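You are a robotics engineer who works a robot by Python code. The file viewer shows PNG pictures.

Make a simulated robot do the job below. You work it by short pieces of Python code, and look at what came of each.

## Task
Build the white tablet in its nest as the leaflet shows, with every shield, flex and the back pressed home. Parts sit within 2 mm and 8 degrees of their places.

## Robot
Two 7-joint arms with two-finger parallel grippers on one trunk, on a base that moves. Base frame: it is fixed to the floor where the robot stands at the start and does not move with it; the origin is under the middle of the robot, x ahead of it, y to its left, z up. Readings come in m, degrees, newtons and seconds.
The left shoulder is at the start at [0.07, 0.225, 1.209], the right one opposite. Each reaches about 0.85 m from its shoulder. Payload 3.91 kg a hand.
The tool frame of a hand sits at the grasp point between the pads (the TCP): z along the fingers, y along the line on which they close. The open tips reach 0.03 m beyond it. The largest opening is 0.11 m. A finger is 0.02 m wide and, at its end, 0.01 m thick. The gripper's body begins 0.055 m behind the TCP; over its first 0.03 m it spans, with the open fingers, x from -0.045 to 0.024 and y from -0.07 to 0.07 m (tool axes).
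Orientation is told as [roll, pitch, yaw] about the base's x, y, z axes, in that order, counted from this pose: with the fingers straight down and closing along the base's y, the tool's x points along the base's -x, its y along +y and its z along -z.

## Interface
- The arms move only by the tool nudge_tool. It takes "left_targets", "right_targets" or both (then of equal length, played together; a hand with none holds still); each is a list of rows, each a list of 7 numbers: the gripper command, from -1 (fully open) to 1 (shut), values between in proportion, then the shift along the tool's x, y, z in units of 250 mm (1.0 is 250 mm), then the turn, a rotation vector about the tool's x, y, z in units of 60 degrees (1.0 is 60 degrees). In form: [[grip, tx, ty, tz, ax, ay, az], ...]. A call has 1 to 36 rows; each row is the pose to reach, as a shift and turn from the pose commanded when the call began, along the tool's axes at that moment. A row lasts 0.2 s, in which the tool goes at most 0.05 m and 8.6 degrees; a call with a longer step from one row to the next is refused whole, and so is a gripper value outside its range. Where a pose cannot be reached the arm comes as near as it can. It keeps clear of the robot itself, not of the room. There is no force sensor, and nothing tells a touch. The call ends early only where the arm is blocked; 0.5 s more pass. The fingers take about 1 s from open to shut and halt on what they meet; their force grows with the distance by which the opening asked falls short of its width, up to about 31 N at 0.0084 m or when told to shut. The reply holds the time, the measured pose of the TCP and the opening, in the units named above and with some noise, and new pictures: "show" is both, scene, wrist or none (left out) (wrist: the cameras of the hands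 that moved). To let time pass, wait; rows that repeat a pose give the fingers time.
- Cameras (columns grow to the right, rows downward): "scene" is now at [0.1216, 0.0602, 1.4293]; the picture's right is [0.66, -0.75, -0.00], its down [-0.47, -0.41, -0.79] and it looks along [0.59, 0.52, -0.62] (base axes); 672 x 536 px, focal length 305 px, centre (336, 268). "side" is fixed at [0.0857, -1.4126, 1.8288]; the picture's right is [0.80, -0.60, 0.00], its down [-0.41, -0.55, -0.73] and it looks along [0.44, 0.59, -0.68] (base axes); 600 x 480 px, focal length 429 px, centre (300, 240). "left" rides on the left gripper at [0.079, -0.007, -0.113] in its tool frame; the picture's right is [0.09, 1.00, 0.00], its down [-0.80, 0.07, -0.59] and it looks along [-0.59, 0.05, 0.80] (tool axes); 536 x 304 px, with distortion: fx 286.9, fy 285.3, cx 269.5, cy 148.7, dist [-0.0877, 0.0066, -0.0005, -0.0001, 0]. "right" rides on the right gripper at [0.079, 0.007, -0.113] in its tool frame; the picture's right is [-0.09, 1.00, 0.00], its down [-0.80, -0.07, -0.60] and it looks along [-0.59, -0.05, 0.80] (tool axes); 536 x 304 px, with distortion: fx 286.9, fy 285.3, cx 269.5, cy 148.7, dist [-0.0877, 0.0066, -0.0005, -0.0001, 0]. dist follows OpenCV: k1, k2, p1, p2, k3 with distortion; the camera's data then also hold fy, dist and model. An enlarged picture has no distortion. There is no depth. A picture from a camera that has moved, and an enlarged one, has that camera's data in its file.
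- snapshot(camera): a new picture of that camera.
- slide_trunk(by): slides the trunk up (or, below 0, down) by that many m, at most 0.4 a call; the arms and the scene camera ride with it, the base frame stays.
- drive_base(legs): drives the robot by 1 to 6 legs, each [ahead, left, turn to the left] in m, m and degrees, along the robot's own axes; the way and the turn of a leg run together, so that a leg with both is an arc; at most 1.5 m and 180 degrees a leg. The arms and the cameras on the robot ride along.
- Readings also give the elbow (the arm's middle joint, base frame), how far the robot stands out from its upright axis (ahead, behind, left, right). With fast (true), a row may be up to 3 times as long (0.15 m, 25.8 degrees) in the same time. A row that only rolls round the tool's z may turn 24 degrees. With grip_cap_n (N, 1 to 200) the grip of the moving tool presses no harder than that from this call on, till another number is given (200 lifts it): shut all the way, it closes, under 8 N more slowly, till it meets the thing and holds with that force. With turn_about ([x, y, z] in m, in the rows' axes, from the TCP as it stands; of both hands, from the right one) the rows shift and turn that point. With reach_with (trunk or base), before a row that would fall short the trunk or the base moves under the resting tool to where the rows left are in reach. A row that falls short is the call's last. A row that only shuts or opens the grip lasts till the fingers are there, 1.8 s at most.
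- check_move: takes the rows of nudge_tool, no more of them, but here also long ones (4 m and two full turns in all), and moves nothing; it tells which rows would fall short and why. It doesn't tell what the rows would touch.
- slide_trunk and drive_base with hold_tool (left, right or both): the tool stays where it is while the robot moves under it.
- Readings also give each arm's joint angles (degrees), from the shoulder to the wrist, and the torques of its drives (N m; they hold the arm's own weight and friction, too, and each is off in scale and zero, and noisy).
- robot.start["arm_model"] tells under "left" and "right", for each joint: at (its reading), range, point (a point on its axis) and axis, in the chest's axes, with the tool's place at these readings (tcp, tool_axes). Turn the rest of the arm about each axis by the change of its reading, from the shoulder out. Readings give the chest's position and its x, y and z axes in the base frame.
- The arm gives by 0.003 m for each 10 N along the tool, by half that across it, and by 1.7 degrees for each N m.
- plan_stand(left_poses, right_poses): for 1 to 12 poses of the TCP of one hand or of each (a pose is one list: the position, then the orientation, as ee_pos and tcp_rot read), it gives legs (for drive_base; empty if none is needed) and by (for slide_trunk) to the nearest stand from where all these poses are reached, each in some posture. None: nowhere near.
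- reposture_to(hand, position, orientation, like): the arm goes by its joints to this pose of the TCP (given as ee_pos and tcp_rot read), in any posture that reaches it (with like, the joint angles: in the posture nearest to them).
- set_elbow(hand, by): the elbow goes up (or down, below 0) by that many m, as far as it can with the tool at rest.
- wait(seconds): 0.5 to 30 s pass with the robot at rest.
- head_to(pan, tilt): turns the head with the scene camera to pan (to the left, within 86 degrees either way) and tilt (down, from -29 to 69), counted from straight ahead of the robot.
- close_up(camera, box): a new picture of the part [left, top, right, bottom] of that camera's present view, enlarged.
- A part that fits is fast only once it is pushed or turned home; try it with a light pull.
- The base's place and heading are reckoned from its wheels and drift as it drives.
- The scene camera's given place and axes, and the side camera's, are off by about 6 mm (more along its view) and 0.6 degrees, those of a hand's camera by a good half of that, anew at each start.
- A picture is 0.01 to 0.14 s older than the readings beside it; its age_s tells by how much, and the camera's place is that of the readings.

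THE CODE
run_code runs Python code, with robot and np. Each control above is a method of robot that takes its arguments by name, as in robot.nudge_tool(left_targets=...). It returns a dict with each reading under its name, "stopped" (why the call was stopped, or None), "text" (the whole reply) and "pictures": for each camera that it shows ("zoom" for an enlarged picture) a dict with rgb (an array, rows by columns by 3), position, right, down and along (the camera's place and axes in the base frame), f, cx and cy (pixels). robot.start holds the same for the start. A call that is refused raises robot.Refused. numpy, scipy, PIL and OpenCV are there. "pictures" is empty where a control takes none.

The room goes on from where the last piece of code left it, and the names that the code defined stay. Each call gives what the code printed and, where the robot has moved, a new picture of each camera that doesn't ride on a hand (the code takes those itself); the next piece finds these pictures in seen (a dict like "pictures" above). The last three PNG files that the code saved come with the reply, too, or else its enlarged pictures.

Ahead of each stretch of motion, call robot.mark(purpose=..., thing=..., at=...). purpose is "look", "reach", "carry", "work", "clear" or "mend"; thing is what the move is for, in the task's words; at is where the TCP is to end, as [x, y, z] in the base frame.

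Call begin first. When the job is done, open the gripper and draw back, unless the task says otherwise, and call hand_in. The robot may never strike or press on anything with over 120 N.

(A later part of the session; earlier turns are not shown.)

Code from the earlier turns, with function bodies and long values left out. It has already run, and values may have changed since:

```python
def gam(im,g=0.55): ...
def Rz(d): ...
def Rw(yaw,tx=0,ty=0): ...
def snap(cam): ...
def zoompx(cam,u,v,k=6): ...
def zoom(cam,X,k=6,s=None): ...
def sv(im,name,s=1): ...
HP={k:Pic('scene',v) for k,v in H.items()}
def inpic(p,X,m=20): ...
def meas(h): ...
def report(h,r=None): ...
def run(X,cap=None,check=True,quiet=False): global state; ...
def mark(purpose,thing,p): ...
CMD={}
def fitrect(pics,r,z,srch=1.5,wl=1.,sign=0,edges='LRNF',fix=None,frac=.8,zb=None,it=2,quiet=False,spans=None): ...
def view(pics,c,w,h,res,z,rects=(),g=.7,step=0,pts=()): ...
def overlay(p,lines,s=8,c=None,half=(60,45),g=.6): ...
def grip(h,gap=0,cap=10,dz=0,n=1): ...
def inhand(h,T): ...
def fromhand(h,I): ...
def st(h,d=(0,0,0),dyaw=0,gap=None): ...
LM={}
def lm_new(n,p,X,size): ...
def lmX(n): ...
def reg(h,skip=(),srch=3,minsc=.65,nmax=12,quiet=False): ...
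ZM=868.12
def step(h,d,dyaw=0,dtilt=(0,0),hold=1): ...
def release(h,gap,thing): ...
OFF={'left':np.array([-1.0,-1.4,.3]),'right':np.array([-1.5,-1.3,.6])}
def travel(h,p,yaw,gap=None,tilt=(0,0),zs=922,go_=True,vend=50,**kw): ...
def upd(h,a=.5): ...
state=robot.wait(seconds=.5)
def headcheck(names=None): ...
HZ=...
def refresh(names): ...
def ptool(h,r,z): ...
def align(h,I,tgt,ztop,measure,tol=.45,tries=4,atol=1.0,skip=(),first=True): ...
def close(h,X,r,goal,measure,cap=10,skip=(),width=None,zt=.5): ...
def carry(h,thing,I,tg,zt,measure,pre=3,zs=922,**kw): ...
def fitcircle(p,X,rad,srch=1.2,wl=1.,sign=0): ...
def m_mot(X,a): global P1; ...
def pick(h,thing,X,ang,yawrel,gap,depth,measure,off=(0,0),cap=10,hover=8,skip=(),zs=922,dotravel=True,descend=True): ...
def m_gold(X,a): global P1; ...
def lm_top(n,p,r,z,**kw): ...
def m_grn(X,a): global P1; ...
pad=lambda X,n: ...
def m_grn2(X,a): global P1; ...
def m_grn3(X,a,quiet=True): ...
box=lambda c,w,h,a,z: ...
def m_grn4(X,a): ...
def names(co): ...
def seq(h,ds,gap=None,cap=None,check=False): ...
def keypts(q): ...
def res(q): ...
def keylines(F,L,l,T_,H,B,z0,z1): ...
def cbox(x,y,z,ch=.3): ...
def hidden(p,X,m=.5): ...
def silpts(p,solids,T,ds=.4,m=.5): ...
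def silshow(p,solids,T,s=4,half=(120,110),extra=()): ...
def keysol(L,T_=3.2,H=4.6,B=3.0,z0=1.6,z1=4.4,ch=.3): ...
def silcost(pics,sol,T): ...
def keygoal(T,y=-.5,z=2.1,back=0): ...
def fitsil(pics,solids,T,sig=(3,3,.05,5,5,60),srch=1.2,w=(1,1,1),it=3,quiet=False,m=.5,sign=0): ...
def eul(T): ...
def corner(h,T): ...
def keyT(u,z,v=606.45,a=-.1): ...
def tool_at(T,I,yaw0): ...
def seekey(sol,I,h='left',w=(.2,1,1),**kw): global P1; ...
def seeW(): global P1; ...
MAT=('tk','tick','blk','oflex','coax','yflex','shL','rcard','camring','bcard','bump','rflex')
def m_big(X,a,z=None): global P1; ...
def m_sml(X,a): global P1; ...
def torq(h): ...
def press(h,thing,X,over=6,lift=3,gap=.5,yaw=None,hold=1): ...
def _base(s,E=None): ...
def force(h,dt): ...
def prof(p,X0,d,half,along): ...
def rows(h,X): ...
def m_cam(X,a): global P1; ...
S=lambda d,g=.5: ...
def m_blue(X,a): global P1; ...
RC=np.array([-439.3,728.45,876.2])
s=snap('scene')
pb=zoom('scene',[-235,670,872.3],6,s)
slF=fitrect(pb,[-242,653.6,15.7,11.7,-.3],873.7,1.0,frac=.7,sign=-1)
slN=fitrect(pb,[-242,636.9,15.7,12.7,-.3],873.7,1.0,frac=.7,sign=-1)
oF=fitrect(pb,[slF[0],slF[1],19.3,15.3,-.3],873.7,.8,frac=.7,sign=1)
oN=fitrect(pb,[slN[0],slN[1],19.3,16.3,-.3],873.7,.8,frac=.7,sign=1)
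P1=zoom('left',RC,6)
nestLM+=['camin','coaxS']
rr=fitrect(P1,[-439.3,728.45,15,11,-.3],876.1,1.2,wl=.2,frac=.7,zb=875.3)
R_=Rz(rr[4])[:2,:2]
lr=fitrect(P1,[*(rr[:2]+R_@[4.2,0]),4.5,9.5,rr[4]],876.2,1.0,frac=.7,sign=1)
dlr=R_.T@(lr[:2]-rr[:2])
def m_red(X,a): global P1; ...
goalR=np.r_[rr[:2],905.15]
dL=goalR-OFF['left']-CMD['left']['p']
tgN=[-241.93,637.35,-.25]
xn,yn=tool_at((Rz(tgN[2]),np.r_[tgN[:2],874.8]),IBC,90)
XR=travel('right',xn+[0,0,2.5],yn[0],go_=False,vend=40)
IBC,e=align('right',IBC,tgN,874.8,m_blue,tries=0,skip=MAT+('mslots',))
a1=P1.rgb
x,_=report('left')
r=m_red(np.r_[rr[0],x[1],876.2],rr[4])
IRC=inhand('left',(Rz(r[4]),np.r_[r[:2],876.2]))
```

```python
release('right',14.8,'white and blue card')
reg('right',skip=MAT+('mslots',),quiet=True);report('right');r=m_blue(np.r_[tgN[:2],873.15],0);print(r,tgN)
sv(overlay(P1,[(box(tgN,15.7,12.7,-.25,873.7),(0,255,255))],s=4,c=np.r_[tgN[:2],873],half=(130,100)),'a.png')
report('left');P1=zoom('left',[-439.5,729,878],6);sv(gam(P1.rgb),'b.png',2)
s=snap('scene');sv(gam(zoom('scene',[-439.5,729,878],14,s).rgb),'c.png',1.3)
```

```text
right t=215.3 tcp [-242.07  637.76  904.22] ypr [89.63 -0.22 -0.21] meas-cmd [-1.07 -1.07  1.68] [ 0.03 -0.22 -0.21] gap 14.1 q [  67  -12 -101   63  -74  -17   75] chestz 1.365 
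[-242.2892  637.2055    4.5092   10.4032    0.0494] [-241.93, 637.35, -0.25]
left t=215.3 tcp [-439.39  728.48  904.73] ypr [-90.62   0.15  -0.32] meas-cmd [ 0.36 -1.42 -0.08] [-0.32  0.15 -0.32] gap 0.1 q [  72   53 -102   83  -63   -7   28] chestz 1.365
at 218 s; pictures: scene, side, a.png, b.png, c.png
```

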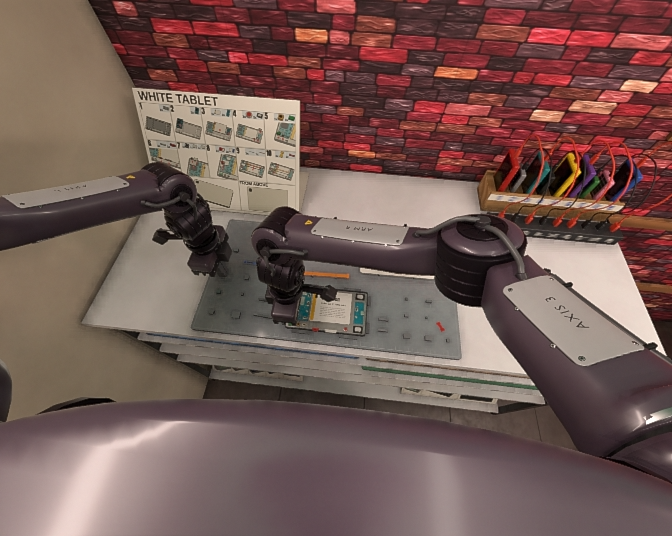

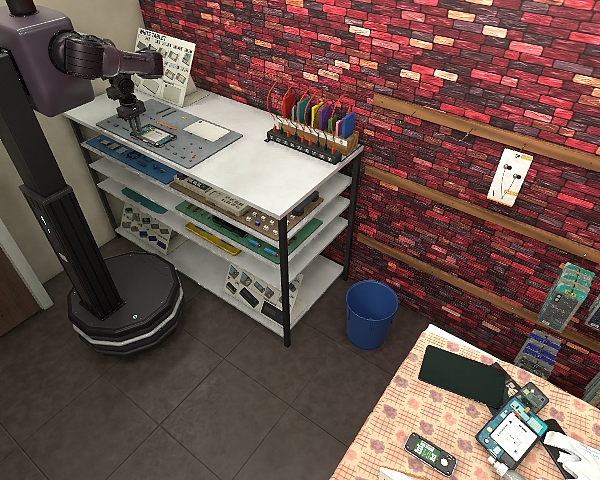

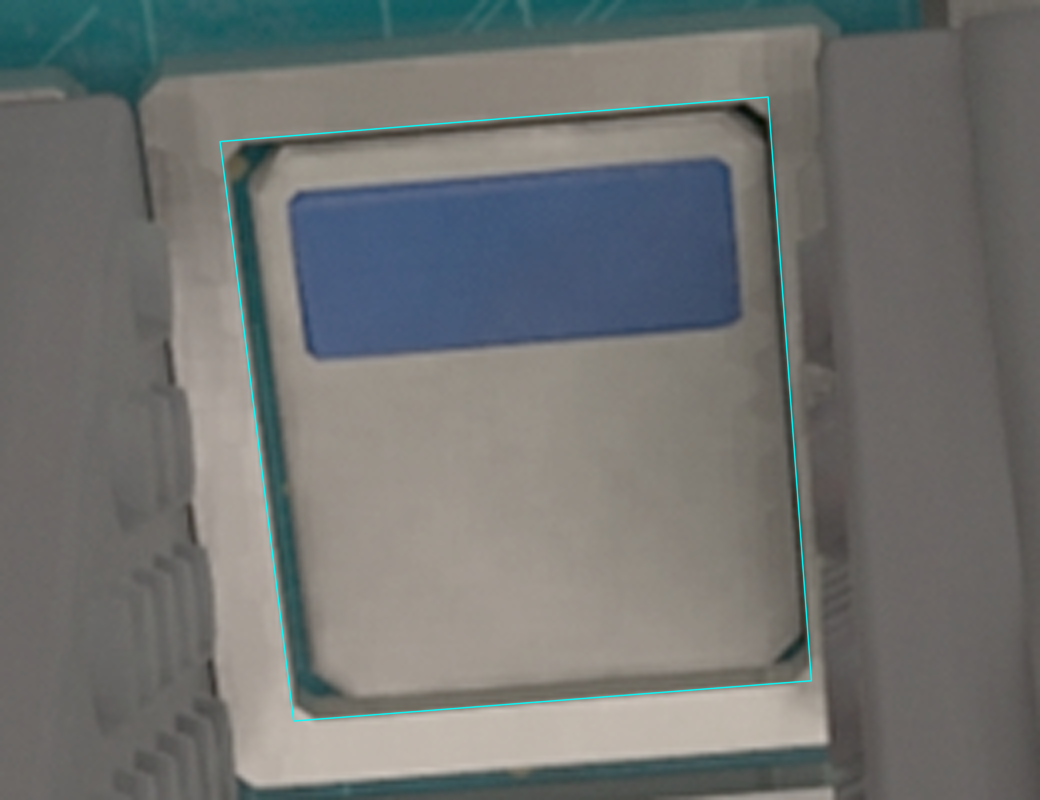

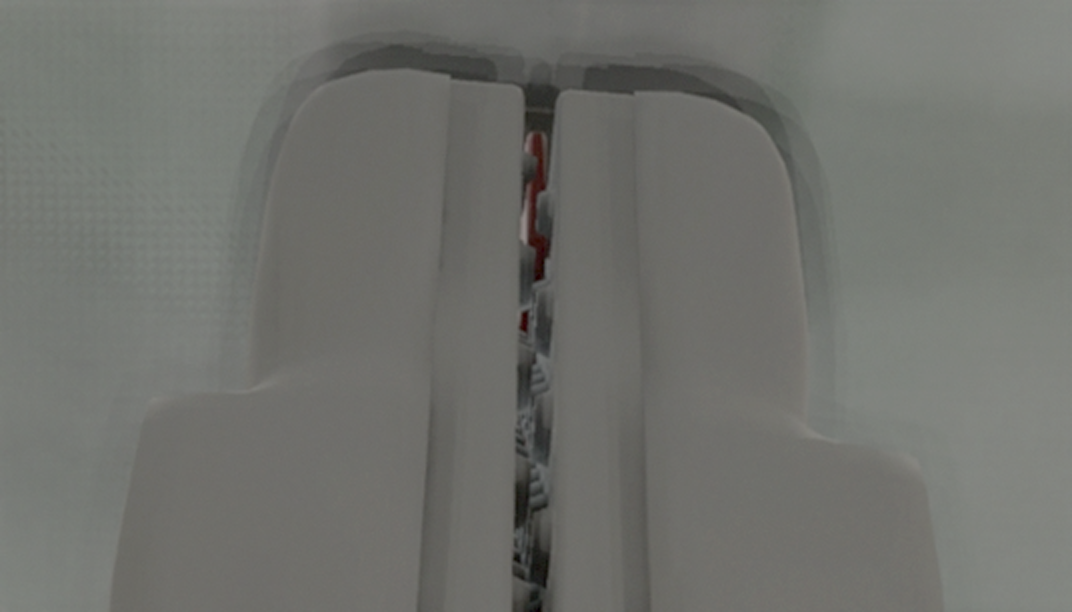

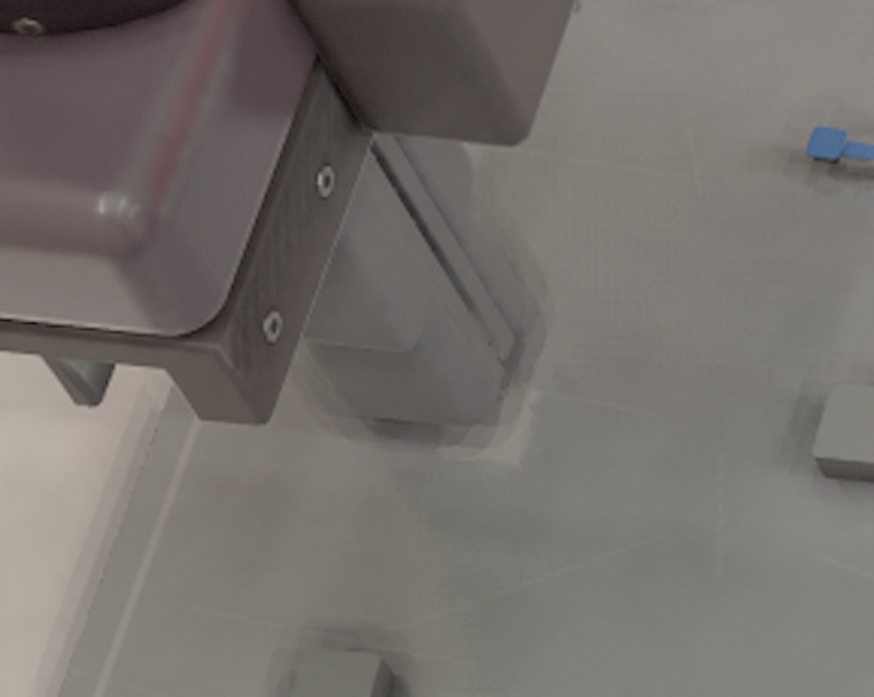

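```python
print(lmX('rflex'));LM.pop('rcard')
rf=fitrect(HZ['R'],[106.3,646.5,23,8,-60],870.4,2,wl=.2,frac=.7,edges='LR',fix=[3,4]) if inpic(HZ['R'],np.array([106.3,646.5,870.4]),20) else None
prf=zoom('scene',[106.3,646.5,870.4],6);sv(view(prf,(106,646),40,40,.06,870.4,step=5),'b.png')
spot=np.array([-330,708,ZM+3.6]);Rt=Rw(-90.3,12,0);pt=spot-Rt@[0,0,29.9];print(pt)
OFF['left']=np.array([.2,-1.2,.2]);mark('mend','red card',pt)
XL=travel('left',pt,-90.3,tilt=(12,0),go_=False,vend=30,zs=918)
XR=travel('right',[106.3,646.5,915],120,24,go_=False)
XL=np.vstack([[st('left')]*3,XL])
run({'left':XL,'right':XR},quiet=True)
reg('left');x,_=report('left');print('tips',x+meas('left')[1]@[0,0,29.9])
P1=zoom('left',spot+[0,0,3],6);sv(gam(P1.rgb),'a.png',2)
```

```text
[106.5168 646.7082 869.1157]
rect [106.07 646.89  23.58   8.   -60.  ] res {'L': (10, 0.0), 'R': (10, 0.0)}
[-329.9675  714.2165  900.9666]
reg [-0.43  0.29 -0.73  0.19  0.07 -0.1 ] sd [0.46 0.59 0.58] {'tk-300': 0.01}
left t=225.5 tcp [-331.52  713.9   899.55] ypr [-90.23  12.1   -0.15] meas-cmd [-1.35 -1.52 -1.22] [ 0.07  0.1  -0.15] gap 0.1 q [  76   34 -108   76  -71    3   42] chestz 1.366 
tips [-331.4652  707.6327  870.3132]
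at 226 s; pictures: scene, side, b.png, a.png
```

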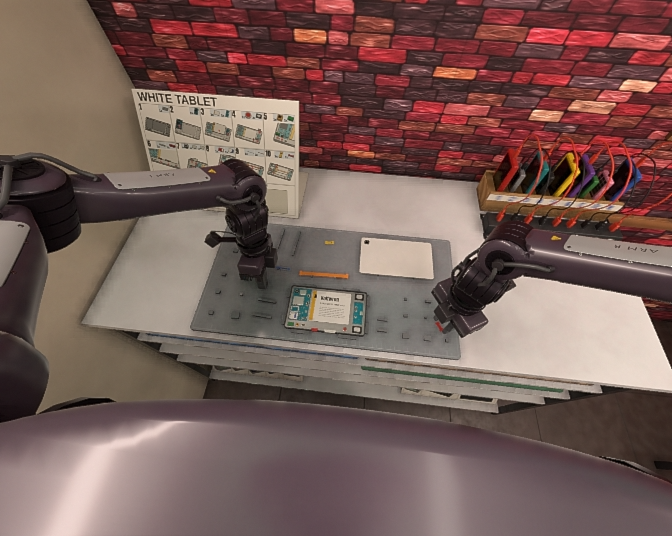

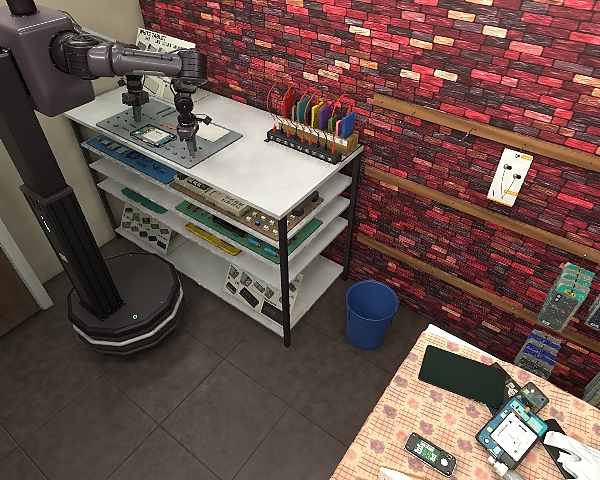

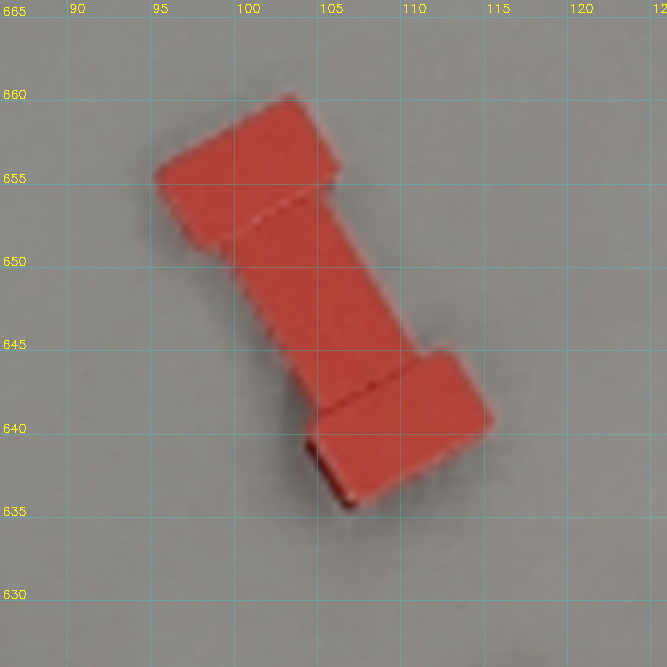

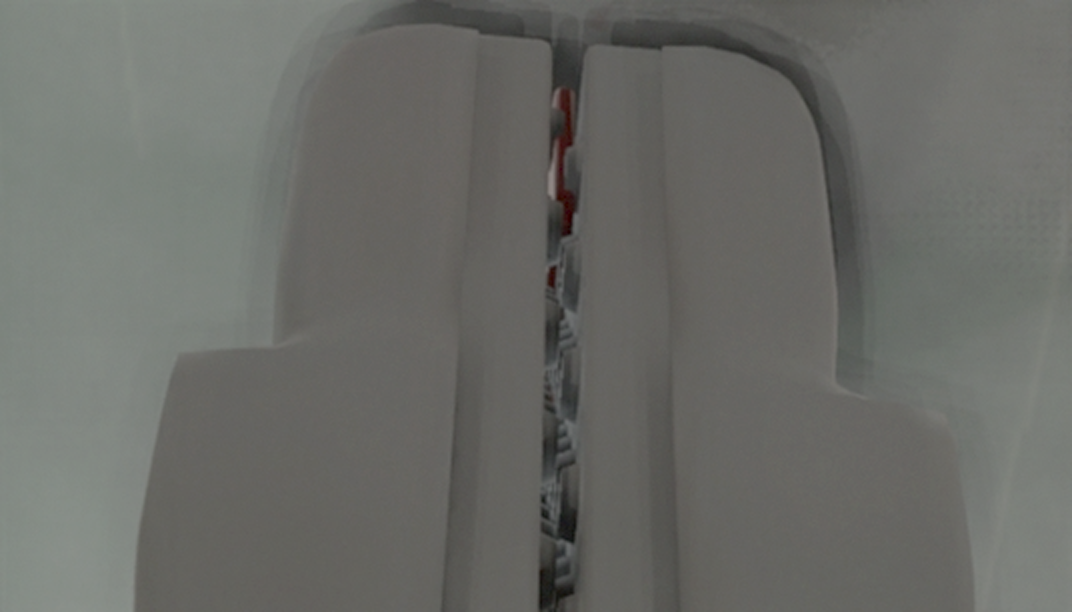

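```python
run({'left':np.array([st('left',gap=4),st('left',gap=9)])},check=False,quiet=True)
report('left');P1=zoom('left',spot+[0,0,2],6);sv(gam(P1.rgb),'a.png',2)
```

```text
left t=226.3 tcp [-330.21  713.99  901.19] ypr [-90.21  12.11  -0.16] meas-cmd [-0.04 -1.43  0.43] [ 0.09  0.11 -0.16] gap 8.2 q [  76   34 -108   76  -71    3   42] chestz 1.366
at 227 s; pictures: scene, side, a.png
```

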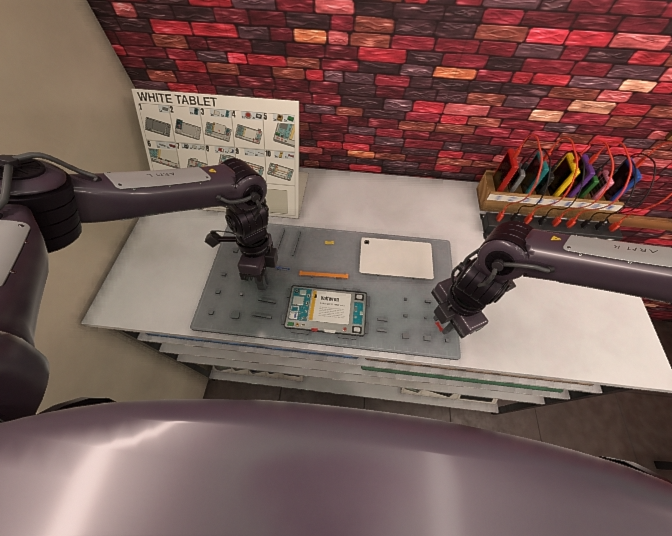

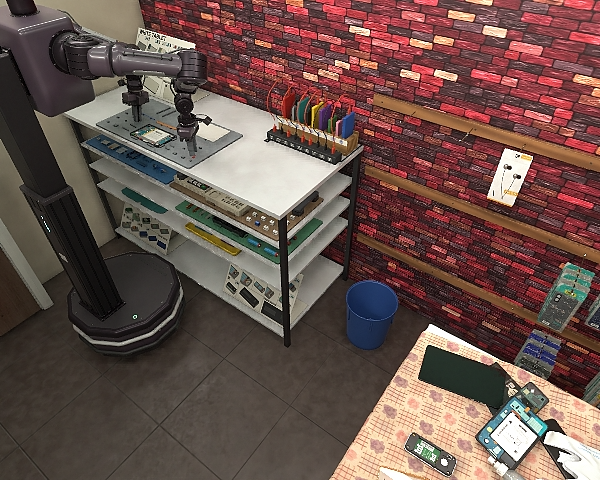

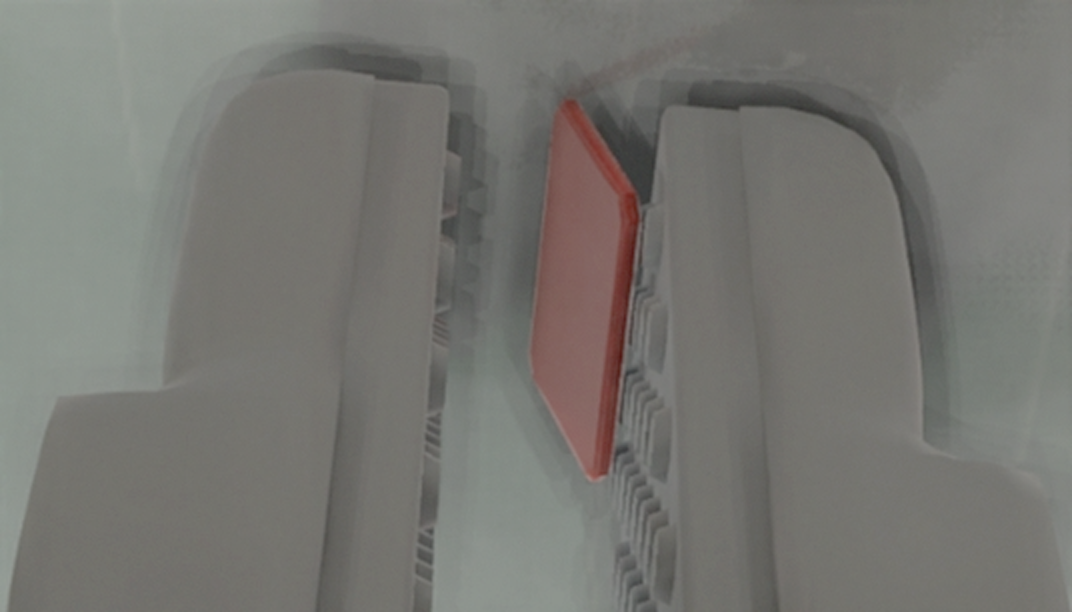

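```python
grip('left',0,6);report('left')
c=CMD['left'];piv=c['p']+Rw(c['yaw'],12,0)@[0,0,32.5]
def S(tx,dz,g,dv=0): return np.r_[piv+[0,dv,dz]-Rw(c['yaw'],tx,0)@[0,0,32.5],c['yaw'],tx,0,g]
P1=zoom('left',spot+[0,0,2],6);a1=gam(P1.rgb)
if state['left_finger_gap']<.0015:
    run({'left':np.array([S(8,1.2,0),S(1,1.5,0),S(-6,1.5,0),S(-12,.8,0),S(-12,.5,0)])},check=False,quiet=True)
    run({'left':np.array([S(-12,.5,5),S(-12,.6,11)])},check=False,quiet=True)
report('left');P1=zoom('left',spot+[0,-2,2],6);sv(np.vstack([a1,gam(P1.rgb)]),'a.png',1.6)
```

```text
left t=231.6 tcp [-330.35  713.98  900.28] ypr [-90.14  12.25  -0.05] meas-cmd [-0.18 -1.44 -0.49] [ 0.16  0.25 -0.05] gap 0.0 q [  76   34 -108   76  -71    3   42] chestz 1.366 
left t=231.6 tcp [-330.36  713.98  900.28] ypr [-90.14  12.25  -0.05] meas-cmd [-0.19 -1.43 -0.49] [ 0.16  0.25 -0.05] gap 0.0 q [  76   34 -108   76  -71    3   42] chestz 1.366 
left t=234.4 tcp [-329.73  699.56  901.9 ] ypr [-90.33 -11.96  -0.23] meas-cmd [ 0.51 -2.34  0.53] [-0.03  0.04 -0.23] gap 11.1 q [  75   49 -112  102  -51  -25   47] chestz 1.364
at 235 s; pictures: scene, side, a.png
```

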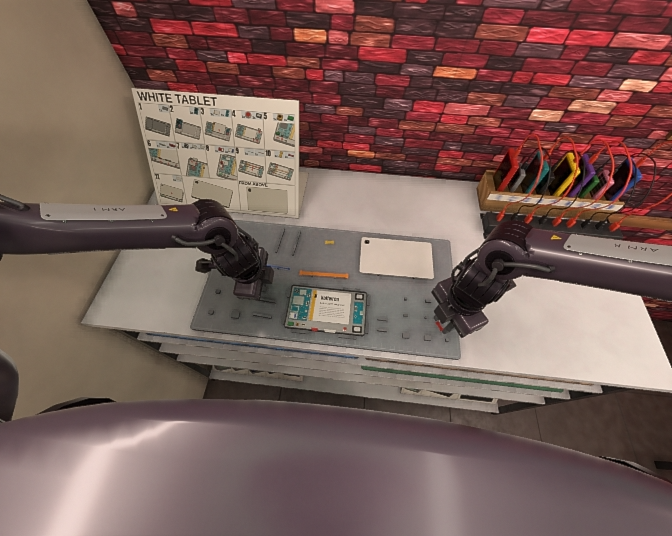

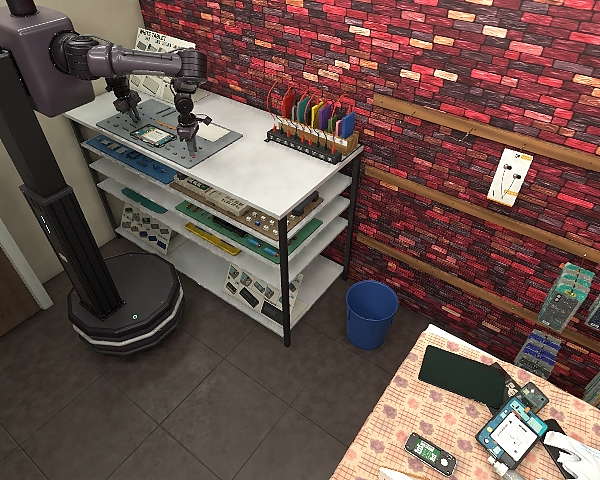

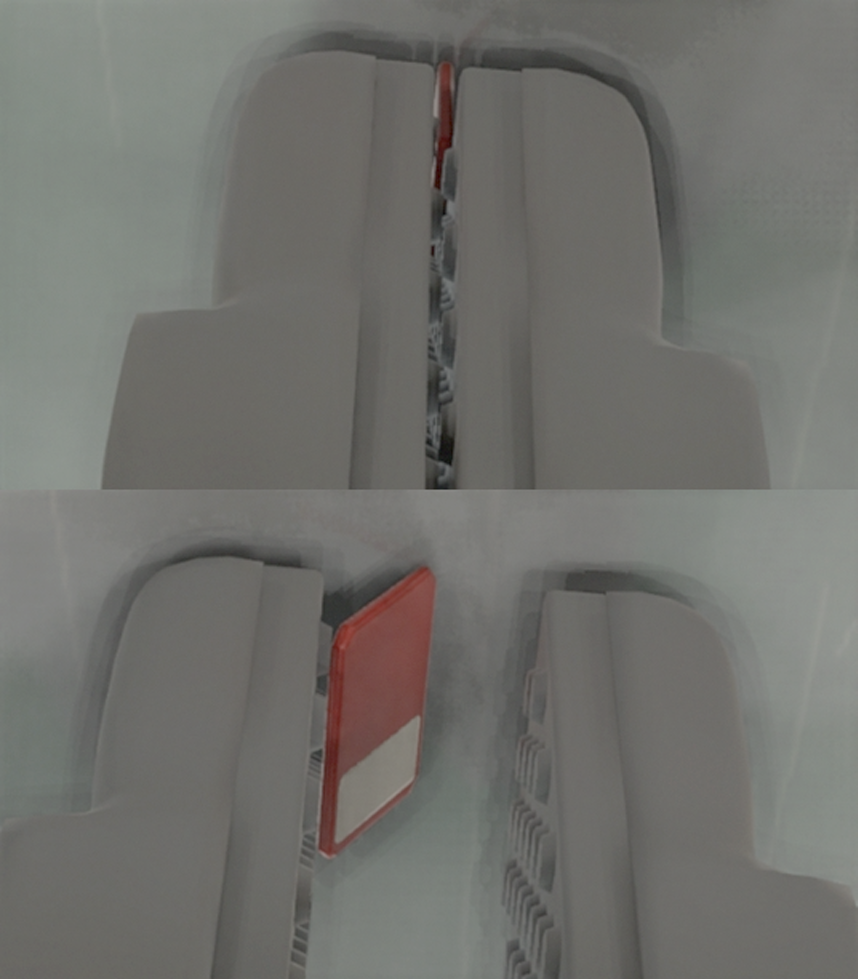

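```python
run({'left':np.array([S(-11,.6,15,-.7),S(-8,.4,19,-2.5),S(-4,0,19,-4.5),S(0,-.4,19,-5.6),S(0,-.4,19,-5.6)])},check=False,quiet=True)
reg('left');x,_=report('left');P1=zoom('left',[x[0],x[1],869.2],6);sv(gam(P1.rgb),'a.png',2)
r=fitrect(P1,[x[0],x[1],14.8,11,0],869.1,2.5,wl=.2,frac=.6,zb=868.3);r=m_red(np.r_[r[:2],869.2],r[4]);print(r,inhand('left',(Rz(r[4]),np.r_[r[:2],869.2]))[1])
```

```text
reg [ 0.2   0.23 -0.15  0.06  0.09  0.17] sd [0.17 0.21 0.29] {'tk-350': 0.01, 'tk-300': 0.01}
left t=239.6 tcp [-330.12  701.3   901.01] ypr [-90.28   0.15  -0.2 ] meas-cmd [ 0.08 -1.76 -0.07] [ 0.02  0.15 -0.2 ] gap 19.2 q [  76   43 -109   92  -62  -11   48] chestz 1.364 
rect [-332.16  701.81   14.64   10.9    -0.37] res {'F': (10, 0.0), 'L': (10, 0.0), 'N': (10, 0.01), 'R': (10, 0.01)}
[-332.1614  701.836     4.4999    9.3768   -0.4266] [ 2.1538  0.6084 31.803 ]
at 240 s; pictures: scene, side, a.png
```

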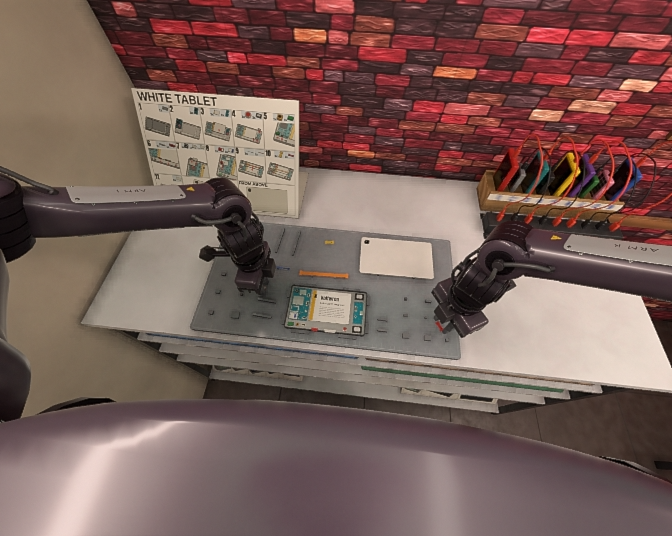

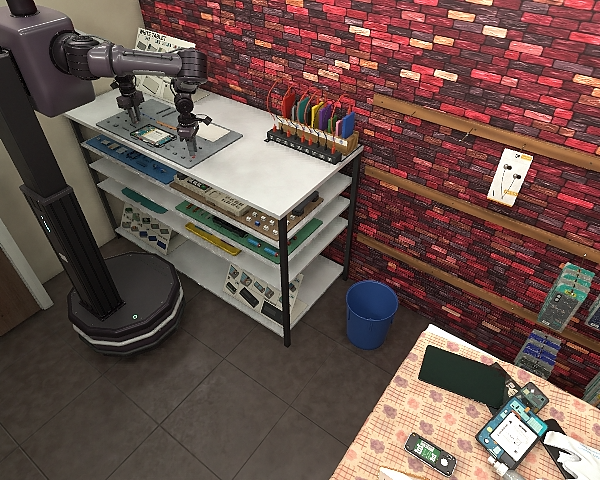

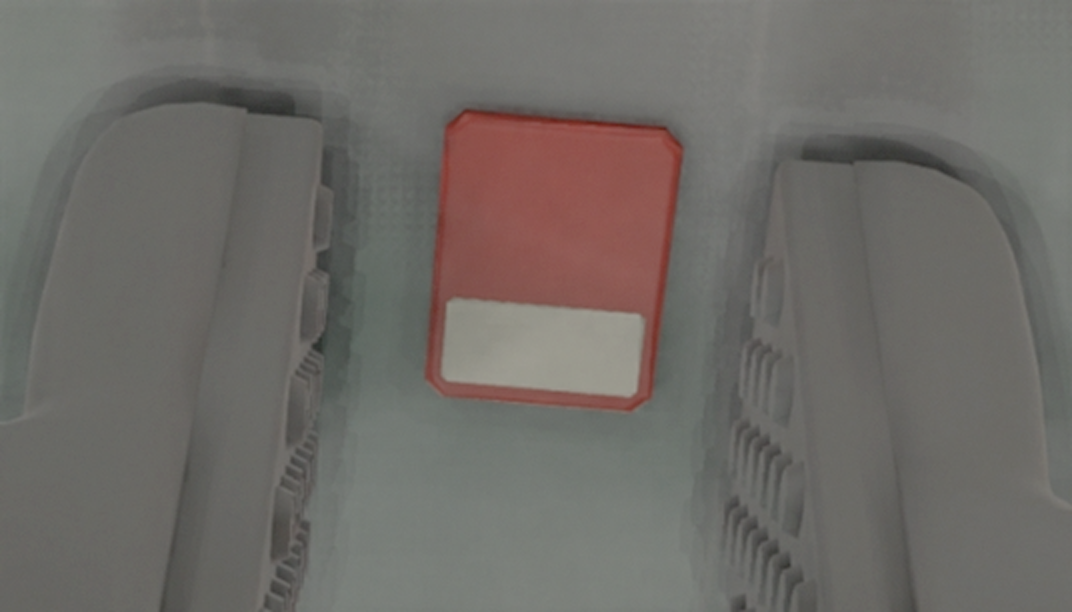

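```python
mark('reach','red card',[r[0],r[1],898])
t0=torq('left');seq('left',[[-2,.35,-1.7],[-2,.35,-3.45],[-2,.35,-3.45]])
reg('left',quiet=True);x,_=report('left');print(force('left',torq('left')-t0)[0]);r=m_red(np.r_[r[:2],869.2],r[4]);print(r);a1=gam(P1.rgb)
if x[2]<898.35:
    grip('left',0,7);reg('left',quiet=True);x,_=report('left');r=m_red(np.r_[r[0],x[1],869.2],r[4]);IRC=inhand('left',(Rz(r[4]),np.r_[r[:2],869.2]));print(r,IRC[1])
sv(np.vstack([a1,gam(P1.rgb)]),'a.png',1.6)
```

```text
left t=240.4 tcp [-332.52  701.07  898.38] ypr [-90.29   0.04  -0.08] meas-cmd [-0.31 -2.34  0.75] [ 0.01  0.04 -0.08] gap 19.2 q [  76   43 -109   92  -61  -11   47] chestz 1.364 
[-0.9177  0.4247  2.9576]
[-332.1515  702.0106    4.508     9.3941   -0.5219]
at 241 s; pictures: scene, side, a.png
```

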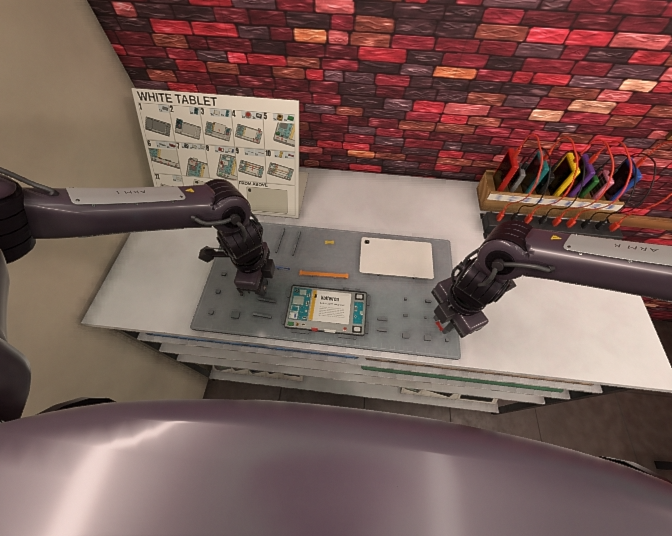

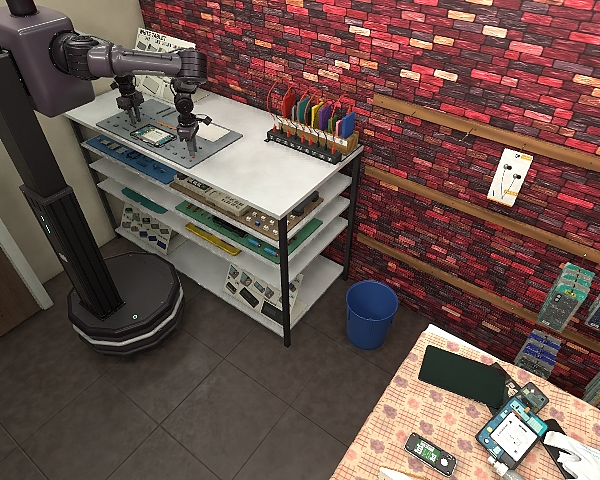

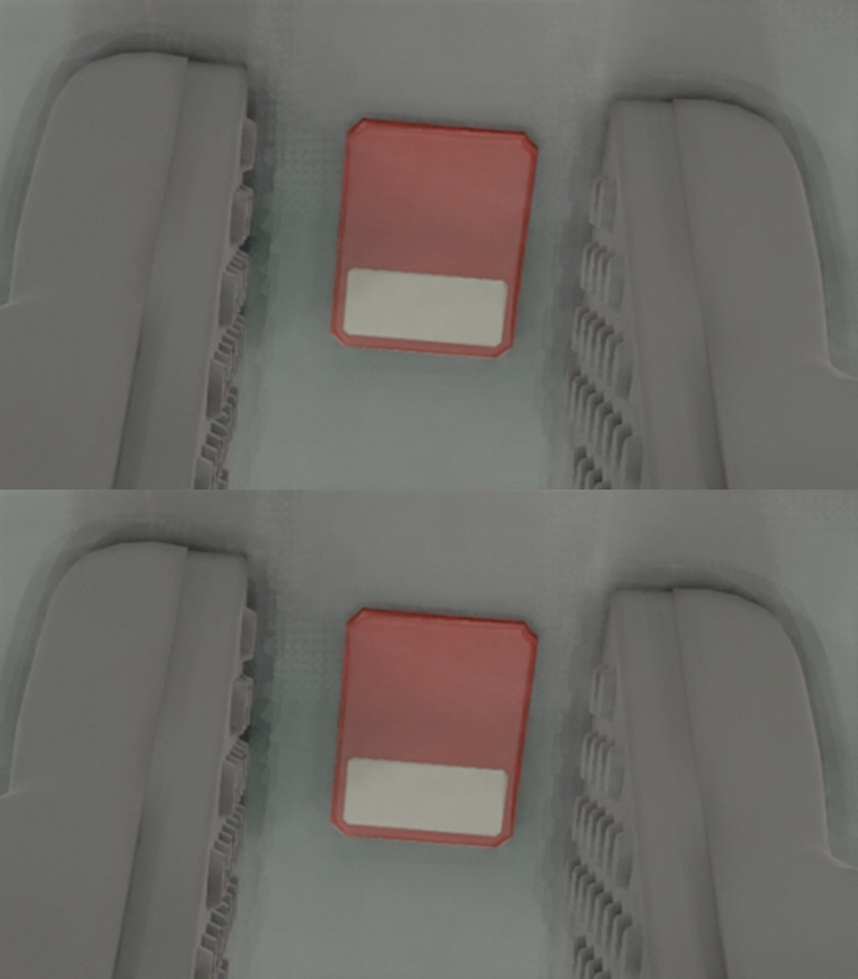

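```python
grip('left',0,7);reg('left',quiet=True);x,_=report('left');r=m_red(np.r_[r[0],x[1],869.2],r[4]);IRC=inhand('left',(Rz(r[4]),np.r_[r[:2],869.2]));print(r,IRC[1])
sv(gam(P1.rgb),'a.png',2)
s=snap('scene');headcheck(nestLM);LM.pop('mslots');nestLM.remove('mslots');refresh(nestLM)
pb=zoom('scene',[-235,650,872.3],6,s);slF=fitrect(pb,slF,873.7,1.0,frac=.7,sign=-1);oF=fitrect(pb,oF,873.7,.8,frac=.7,sign=1)
lm_new('bluein',pb,[-238.0,637.2,873.15],(7,12));nestLM.append('bluein')
```

```text
left t=246.0 tcp [-331.25  701.08  897.79] ypr [-90.38   0.11  -0.15] meas-cmd [ 0.96 -2.33  0.16] [-0.08  0.11 -0.15] gap 10.1 q [  76   43 -109   92  -61  -11   47] chestz 1.364 
left t=246.0 tcp [-332.23  701.55  898.08] ypr [-90.34   0.11  -0.12] meas-cmd [-0.02 -1.86  0.45] [-0.04  0.11 -0.12] gap 10.1 q [  76   43 -109   92  -61  -11   47] chestz 1.364 
[-331.8104  700.9279    4.4541    9.1109   -0.2449] [ 0.3633 -0.0015 28.5796]
{'nconn': (0.98, (0.2, -0.7)), 'batf0': (0.98, (-0.1, -0.4)), 'batf1': (0.98, (-0.0, -0.3)), 'batf2': (0.91, (0.0, -0.4)), 'batf3': (0.91, (0.1, -0.3)), 'batf4': (0.98, (-0.1, -0.5)), 'mconn1': (0.93, (-0.1, -0.6)), 'mconn2': (0.85, (-0.1, -0.6)), 'mconn4': (0.73, (-0.0, -0.6)), 'mslots': (0.72, (-0.0, -0.7)), 'subf0': (0.91, (-0.0, -0.2)), 'subf1': (0.85, (0.0, -0.2)), 'subf2': (0.94, (-0.1, -0.2)), 'subf3': (0.8, (-0.0, -0.1)), 'spk1': (0.99, (-0.1, -0.1)), 'spk2': (0.94, (0.2, -0.2)), 'mot': (0.74, (0.1, -0.3)), 'blkA': (0.96, (0.1, -0.0)), 'blkB': (0.97, (0.1, -0.0)), 'goldin': (0.86, (0.2, -0.6)), 'grn': (0.89, (0.1, -1.1)), 'redkey': (0.92, (0.2, -0.6)), 'camin': (0.93, (-0.1, -0.7)), 'coaxS': (0.99, (-0.0, -0.6))}
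rect [-241.91  653.66   15.68   11.68    0.29] res {'F': (10, 0.06), 'L': (10, 0.06), 'N': (10, 0.06), 'R': (10, 0.07)}
rect [-241.91  653.69   19.32   15.32   -0.08] res {'F': (10, 0.05), 'L': (10, 0.02), 'N': (10, 0.04), 'R': (10, 0.04)}
at 247 s; pictures: scene, side, a.png
```

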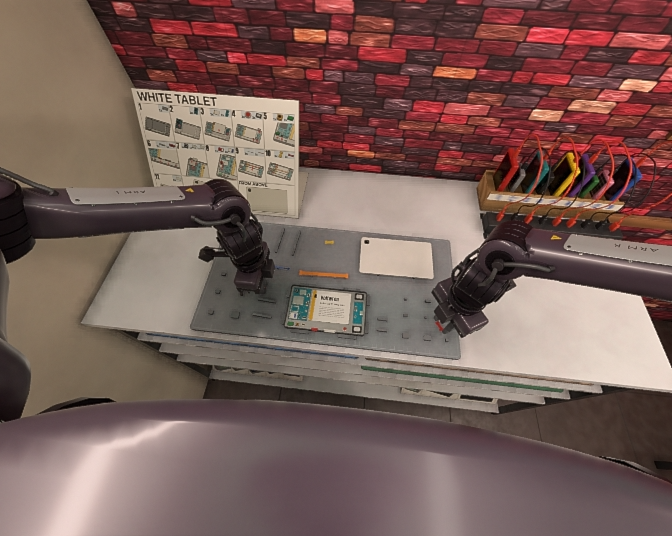

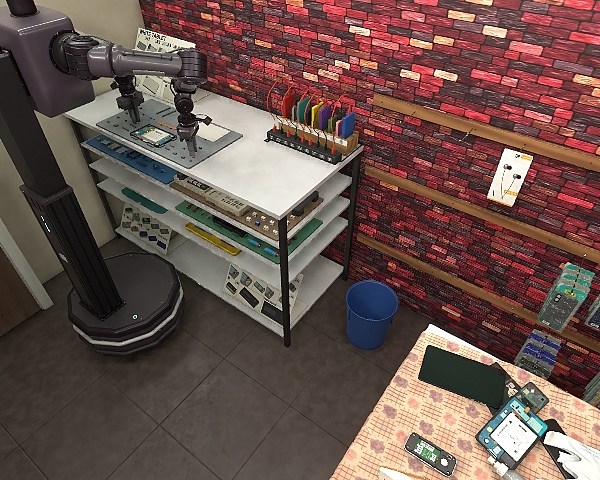

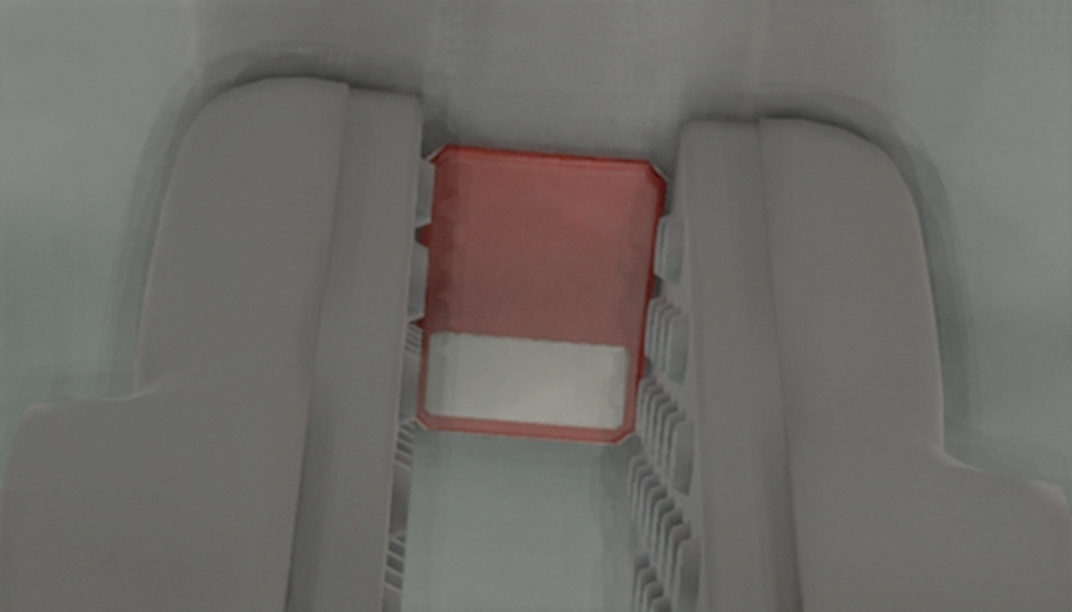

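```python
IRC=(IRC[0],np.r_[IRC[1][:2]-[.12,0],28.82]);tgF=[-241.91,653.68,-.1]
OFF['left']=np.array([.2,-1.3,.4])
IRC,e=carry('left','red card',IRC,tgF,875.2,m_red,pre=1.8,zs=915,tries=0,skip=MAT);report('left');print(m_red(fromhand('left',IRC)[1],0))
sv(gam(P1.rgb),'a.png',2)
```

```text
0 err [-0.79 -0.06  2.32] ang 0.12 off [-0.58 -1.25  0.92] inhand [ 0.23 -0.08 28.82]
left t=248.7 tcp [-242.52  653.79  906.34] ypr [-90.14   0.17  -0.08] meas-cmd [-0.58 -1.25  0.92] [ 0.08  0.17 -0.08] gap 10.1 q [  75   34 -108  100  -65  -17   64] chestz 1.363 
[-242.6925  653.6241    4.4933    9.3463    0.1132]
at 249 s; pictures: scene, side, a.png
```

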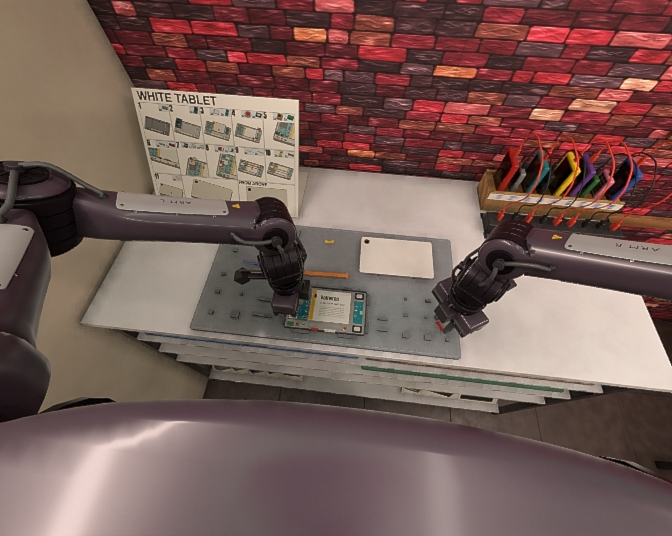

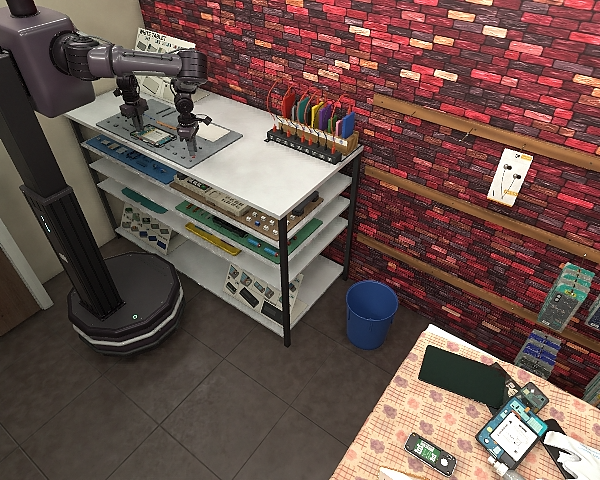

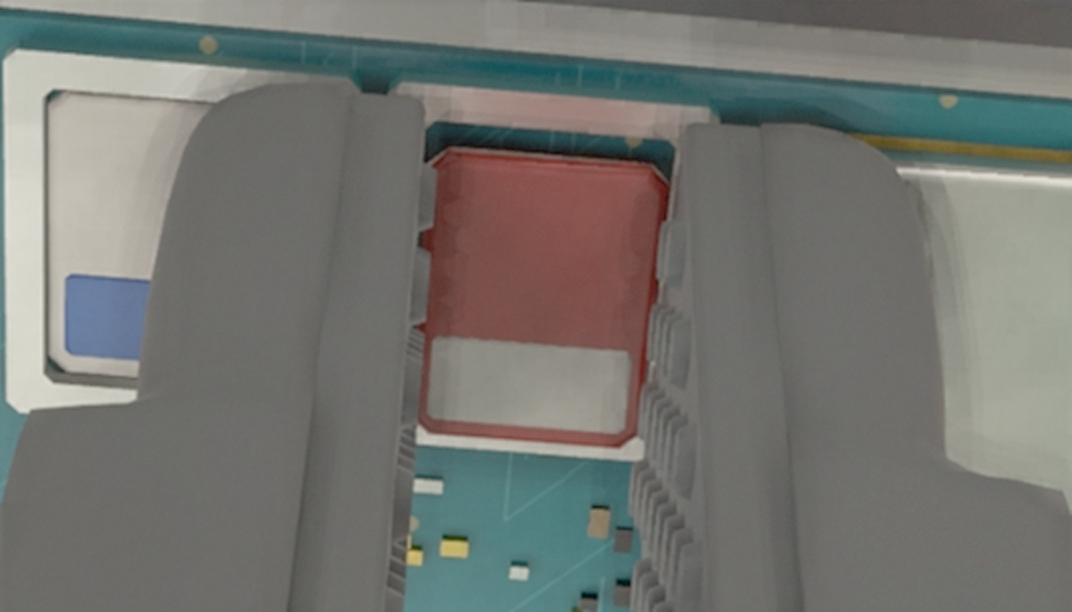

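```python
step('left',[.4,.05,-2.15])
IRC,e=align('left',IRC,tgF,875.2,m_red,tries=0,skip=MAT);report('left')
if np.abs(e[:2]).max()<.45:
    release('left',14,'red card');reg('left',skip=MAT,quiet=True);report('left');print(m_red(np.r_[tgF[:2],873.35],0),tgF)
sv(overlay(P1,[(box(tgF,15.7,11.7,-.1,873.7),(0,255,255))],s=4,c=np.r_[tgF[:2],873],half=(130,100)),'a.png')
```

```text
0 err [ 0.05 -0.1   0.75] ang 0.11 off [-0.16 -1.34  1.5 ] inhand [ 0.22 -0.08 28.82]
left t=249.2 tcp [-241.7   653.75  904.77] ypr [-90.21   0.18  -0.11] meas-cmd [-0.16 -1.34  1.5 ] [ 0.02  0.18 -0.11] gap 10.1 q [  74   34 -108  100  -65  -17   63] chestz 1.363 
left t=250.0 tcp [-241.77  653.41  904.18] ypr [-90.28   0.21  -0.09] meas-cmd [-0.23 -1.67  0.91] [-0.06  0.21 -0.09] gap 14.0 q [  74   34 -108   99  -65  -17   63] chestz 1.363 
[-241.9015  653.6514    4.507     9.3798   -0.4073] [-241.91, 653.68, -0.1]
at 251 s; pictures: scene, side, a.png
```

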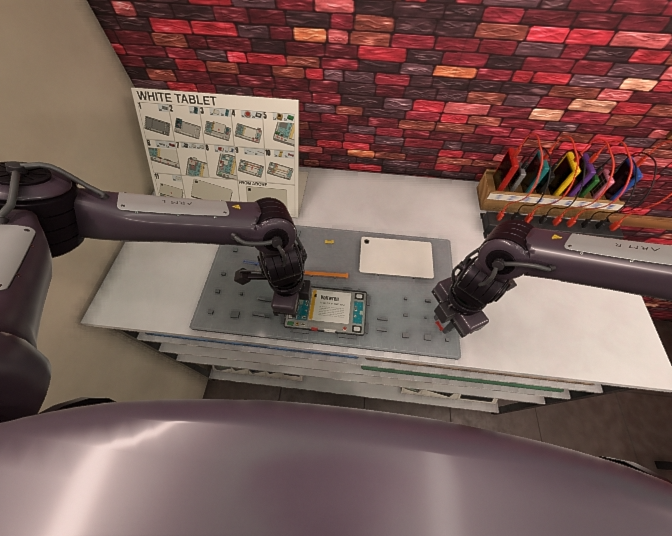

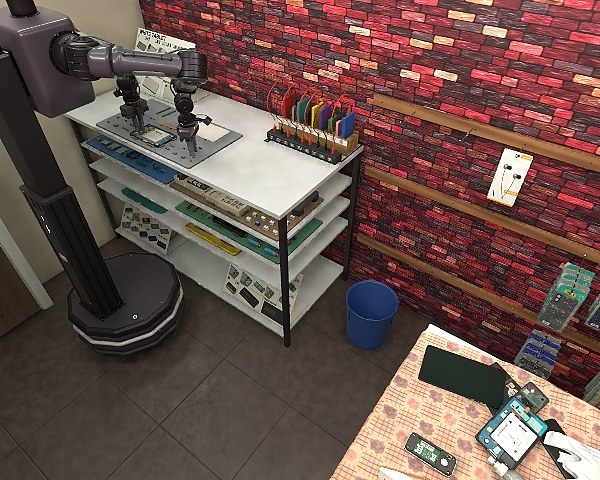

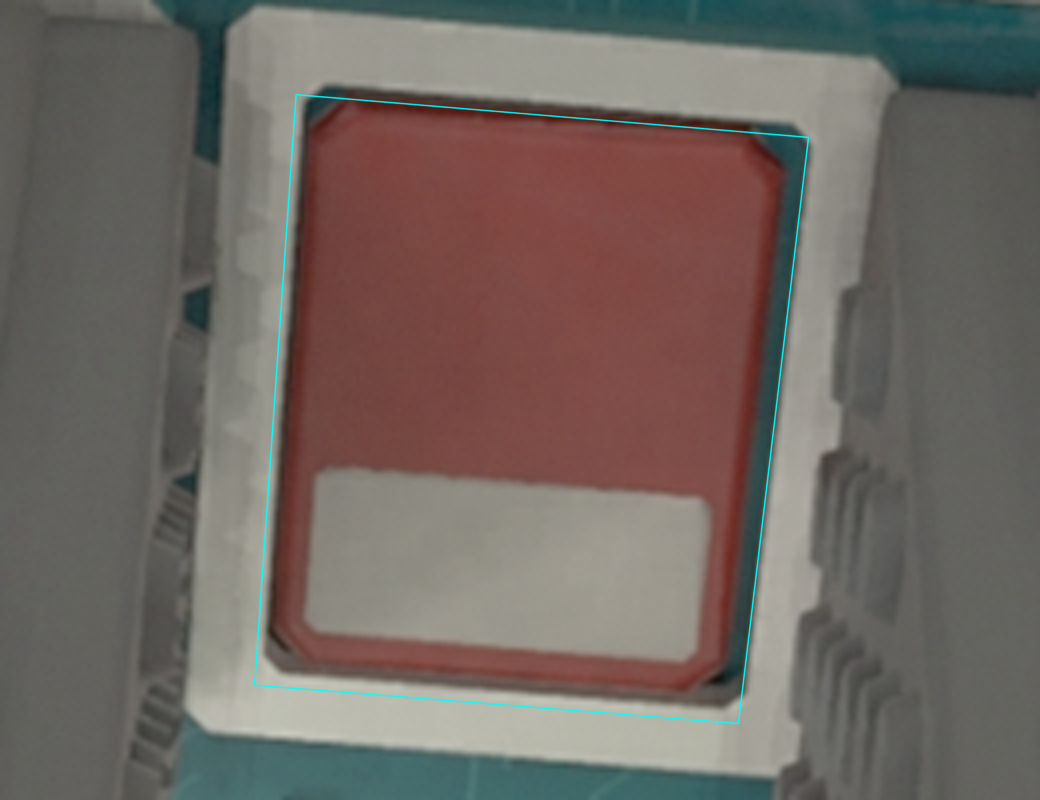

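```python
q1=zoompx('scene',252,166,12);q2=zoompx('scene',280,168,12)
sv(np.hstack([q1.rgb,q2.rgb]),'a.png',1.2)
s=snap('scene')
pcx=zoom('scene',[-335,765,875.9],6,s);pof=zoom('scene',[-184,754,876],6,s);pyf=zoom('scene',[-181,858,870.6],6,s)
print(lmX('coaxR'),lmX('oflexL'),lmX('oflexR'),lmX('yflex'))
sv(np.vstack([view(HP['L1'],(-335,765),140,26,.1,875.9,step=10),view(pof,(-184,754),140,26,.1,876.1,step=10),view(pyf,(-181,858),140,26,.1,870.6,step=10)]),'b.png')
reg('right');report('right');prr=zoom('right',[106.3,646.5,870],5);sv(gam(prr.rgb),'c.png',2)
```

```text
[-276.0612  760.0909  875.9014] [-243.0314  752.421   876.1099] [-124.3393  755.858   876.1164] [-181.259   858.3897  870.6382]
reg [ 0.05  0.74 -0.42  0.12  0.    0.02] sd [0.31 0.46 0.74] {'tk115': 0.01}
right t=250.0 tcp [106.26 647.1  912.34] ypr [119.85   0.1   -0.18] meas-cmd [-1.13 -0.71 -1.21] [-0.15  0.1  -0.18] gap 23.8 q [  81   49 -116  106  -59  -14   24] chestz 1.363
at 251 s; pictures: a.png, b.png, c.png
```

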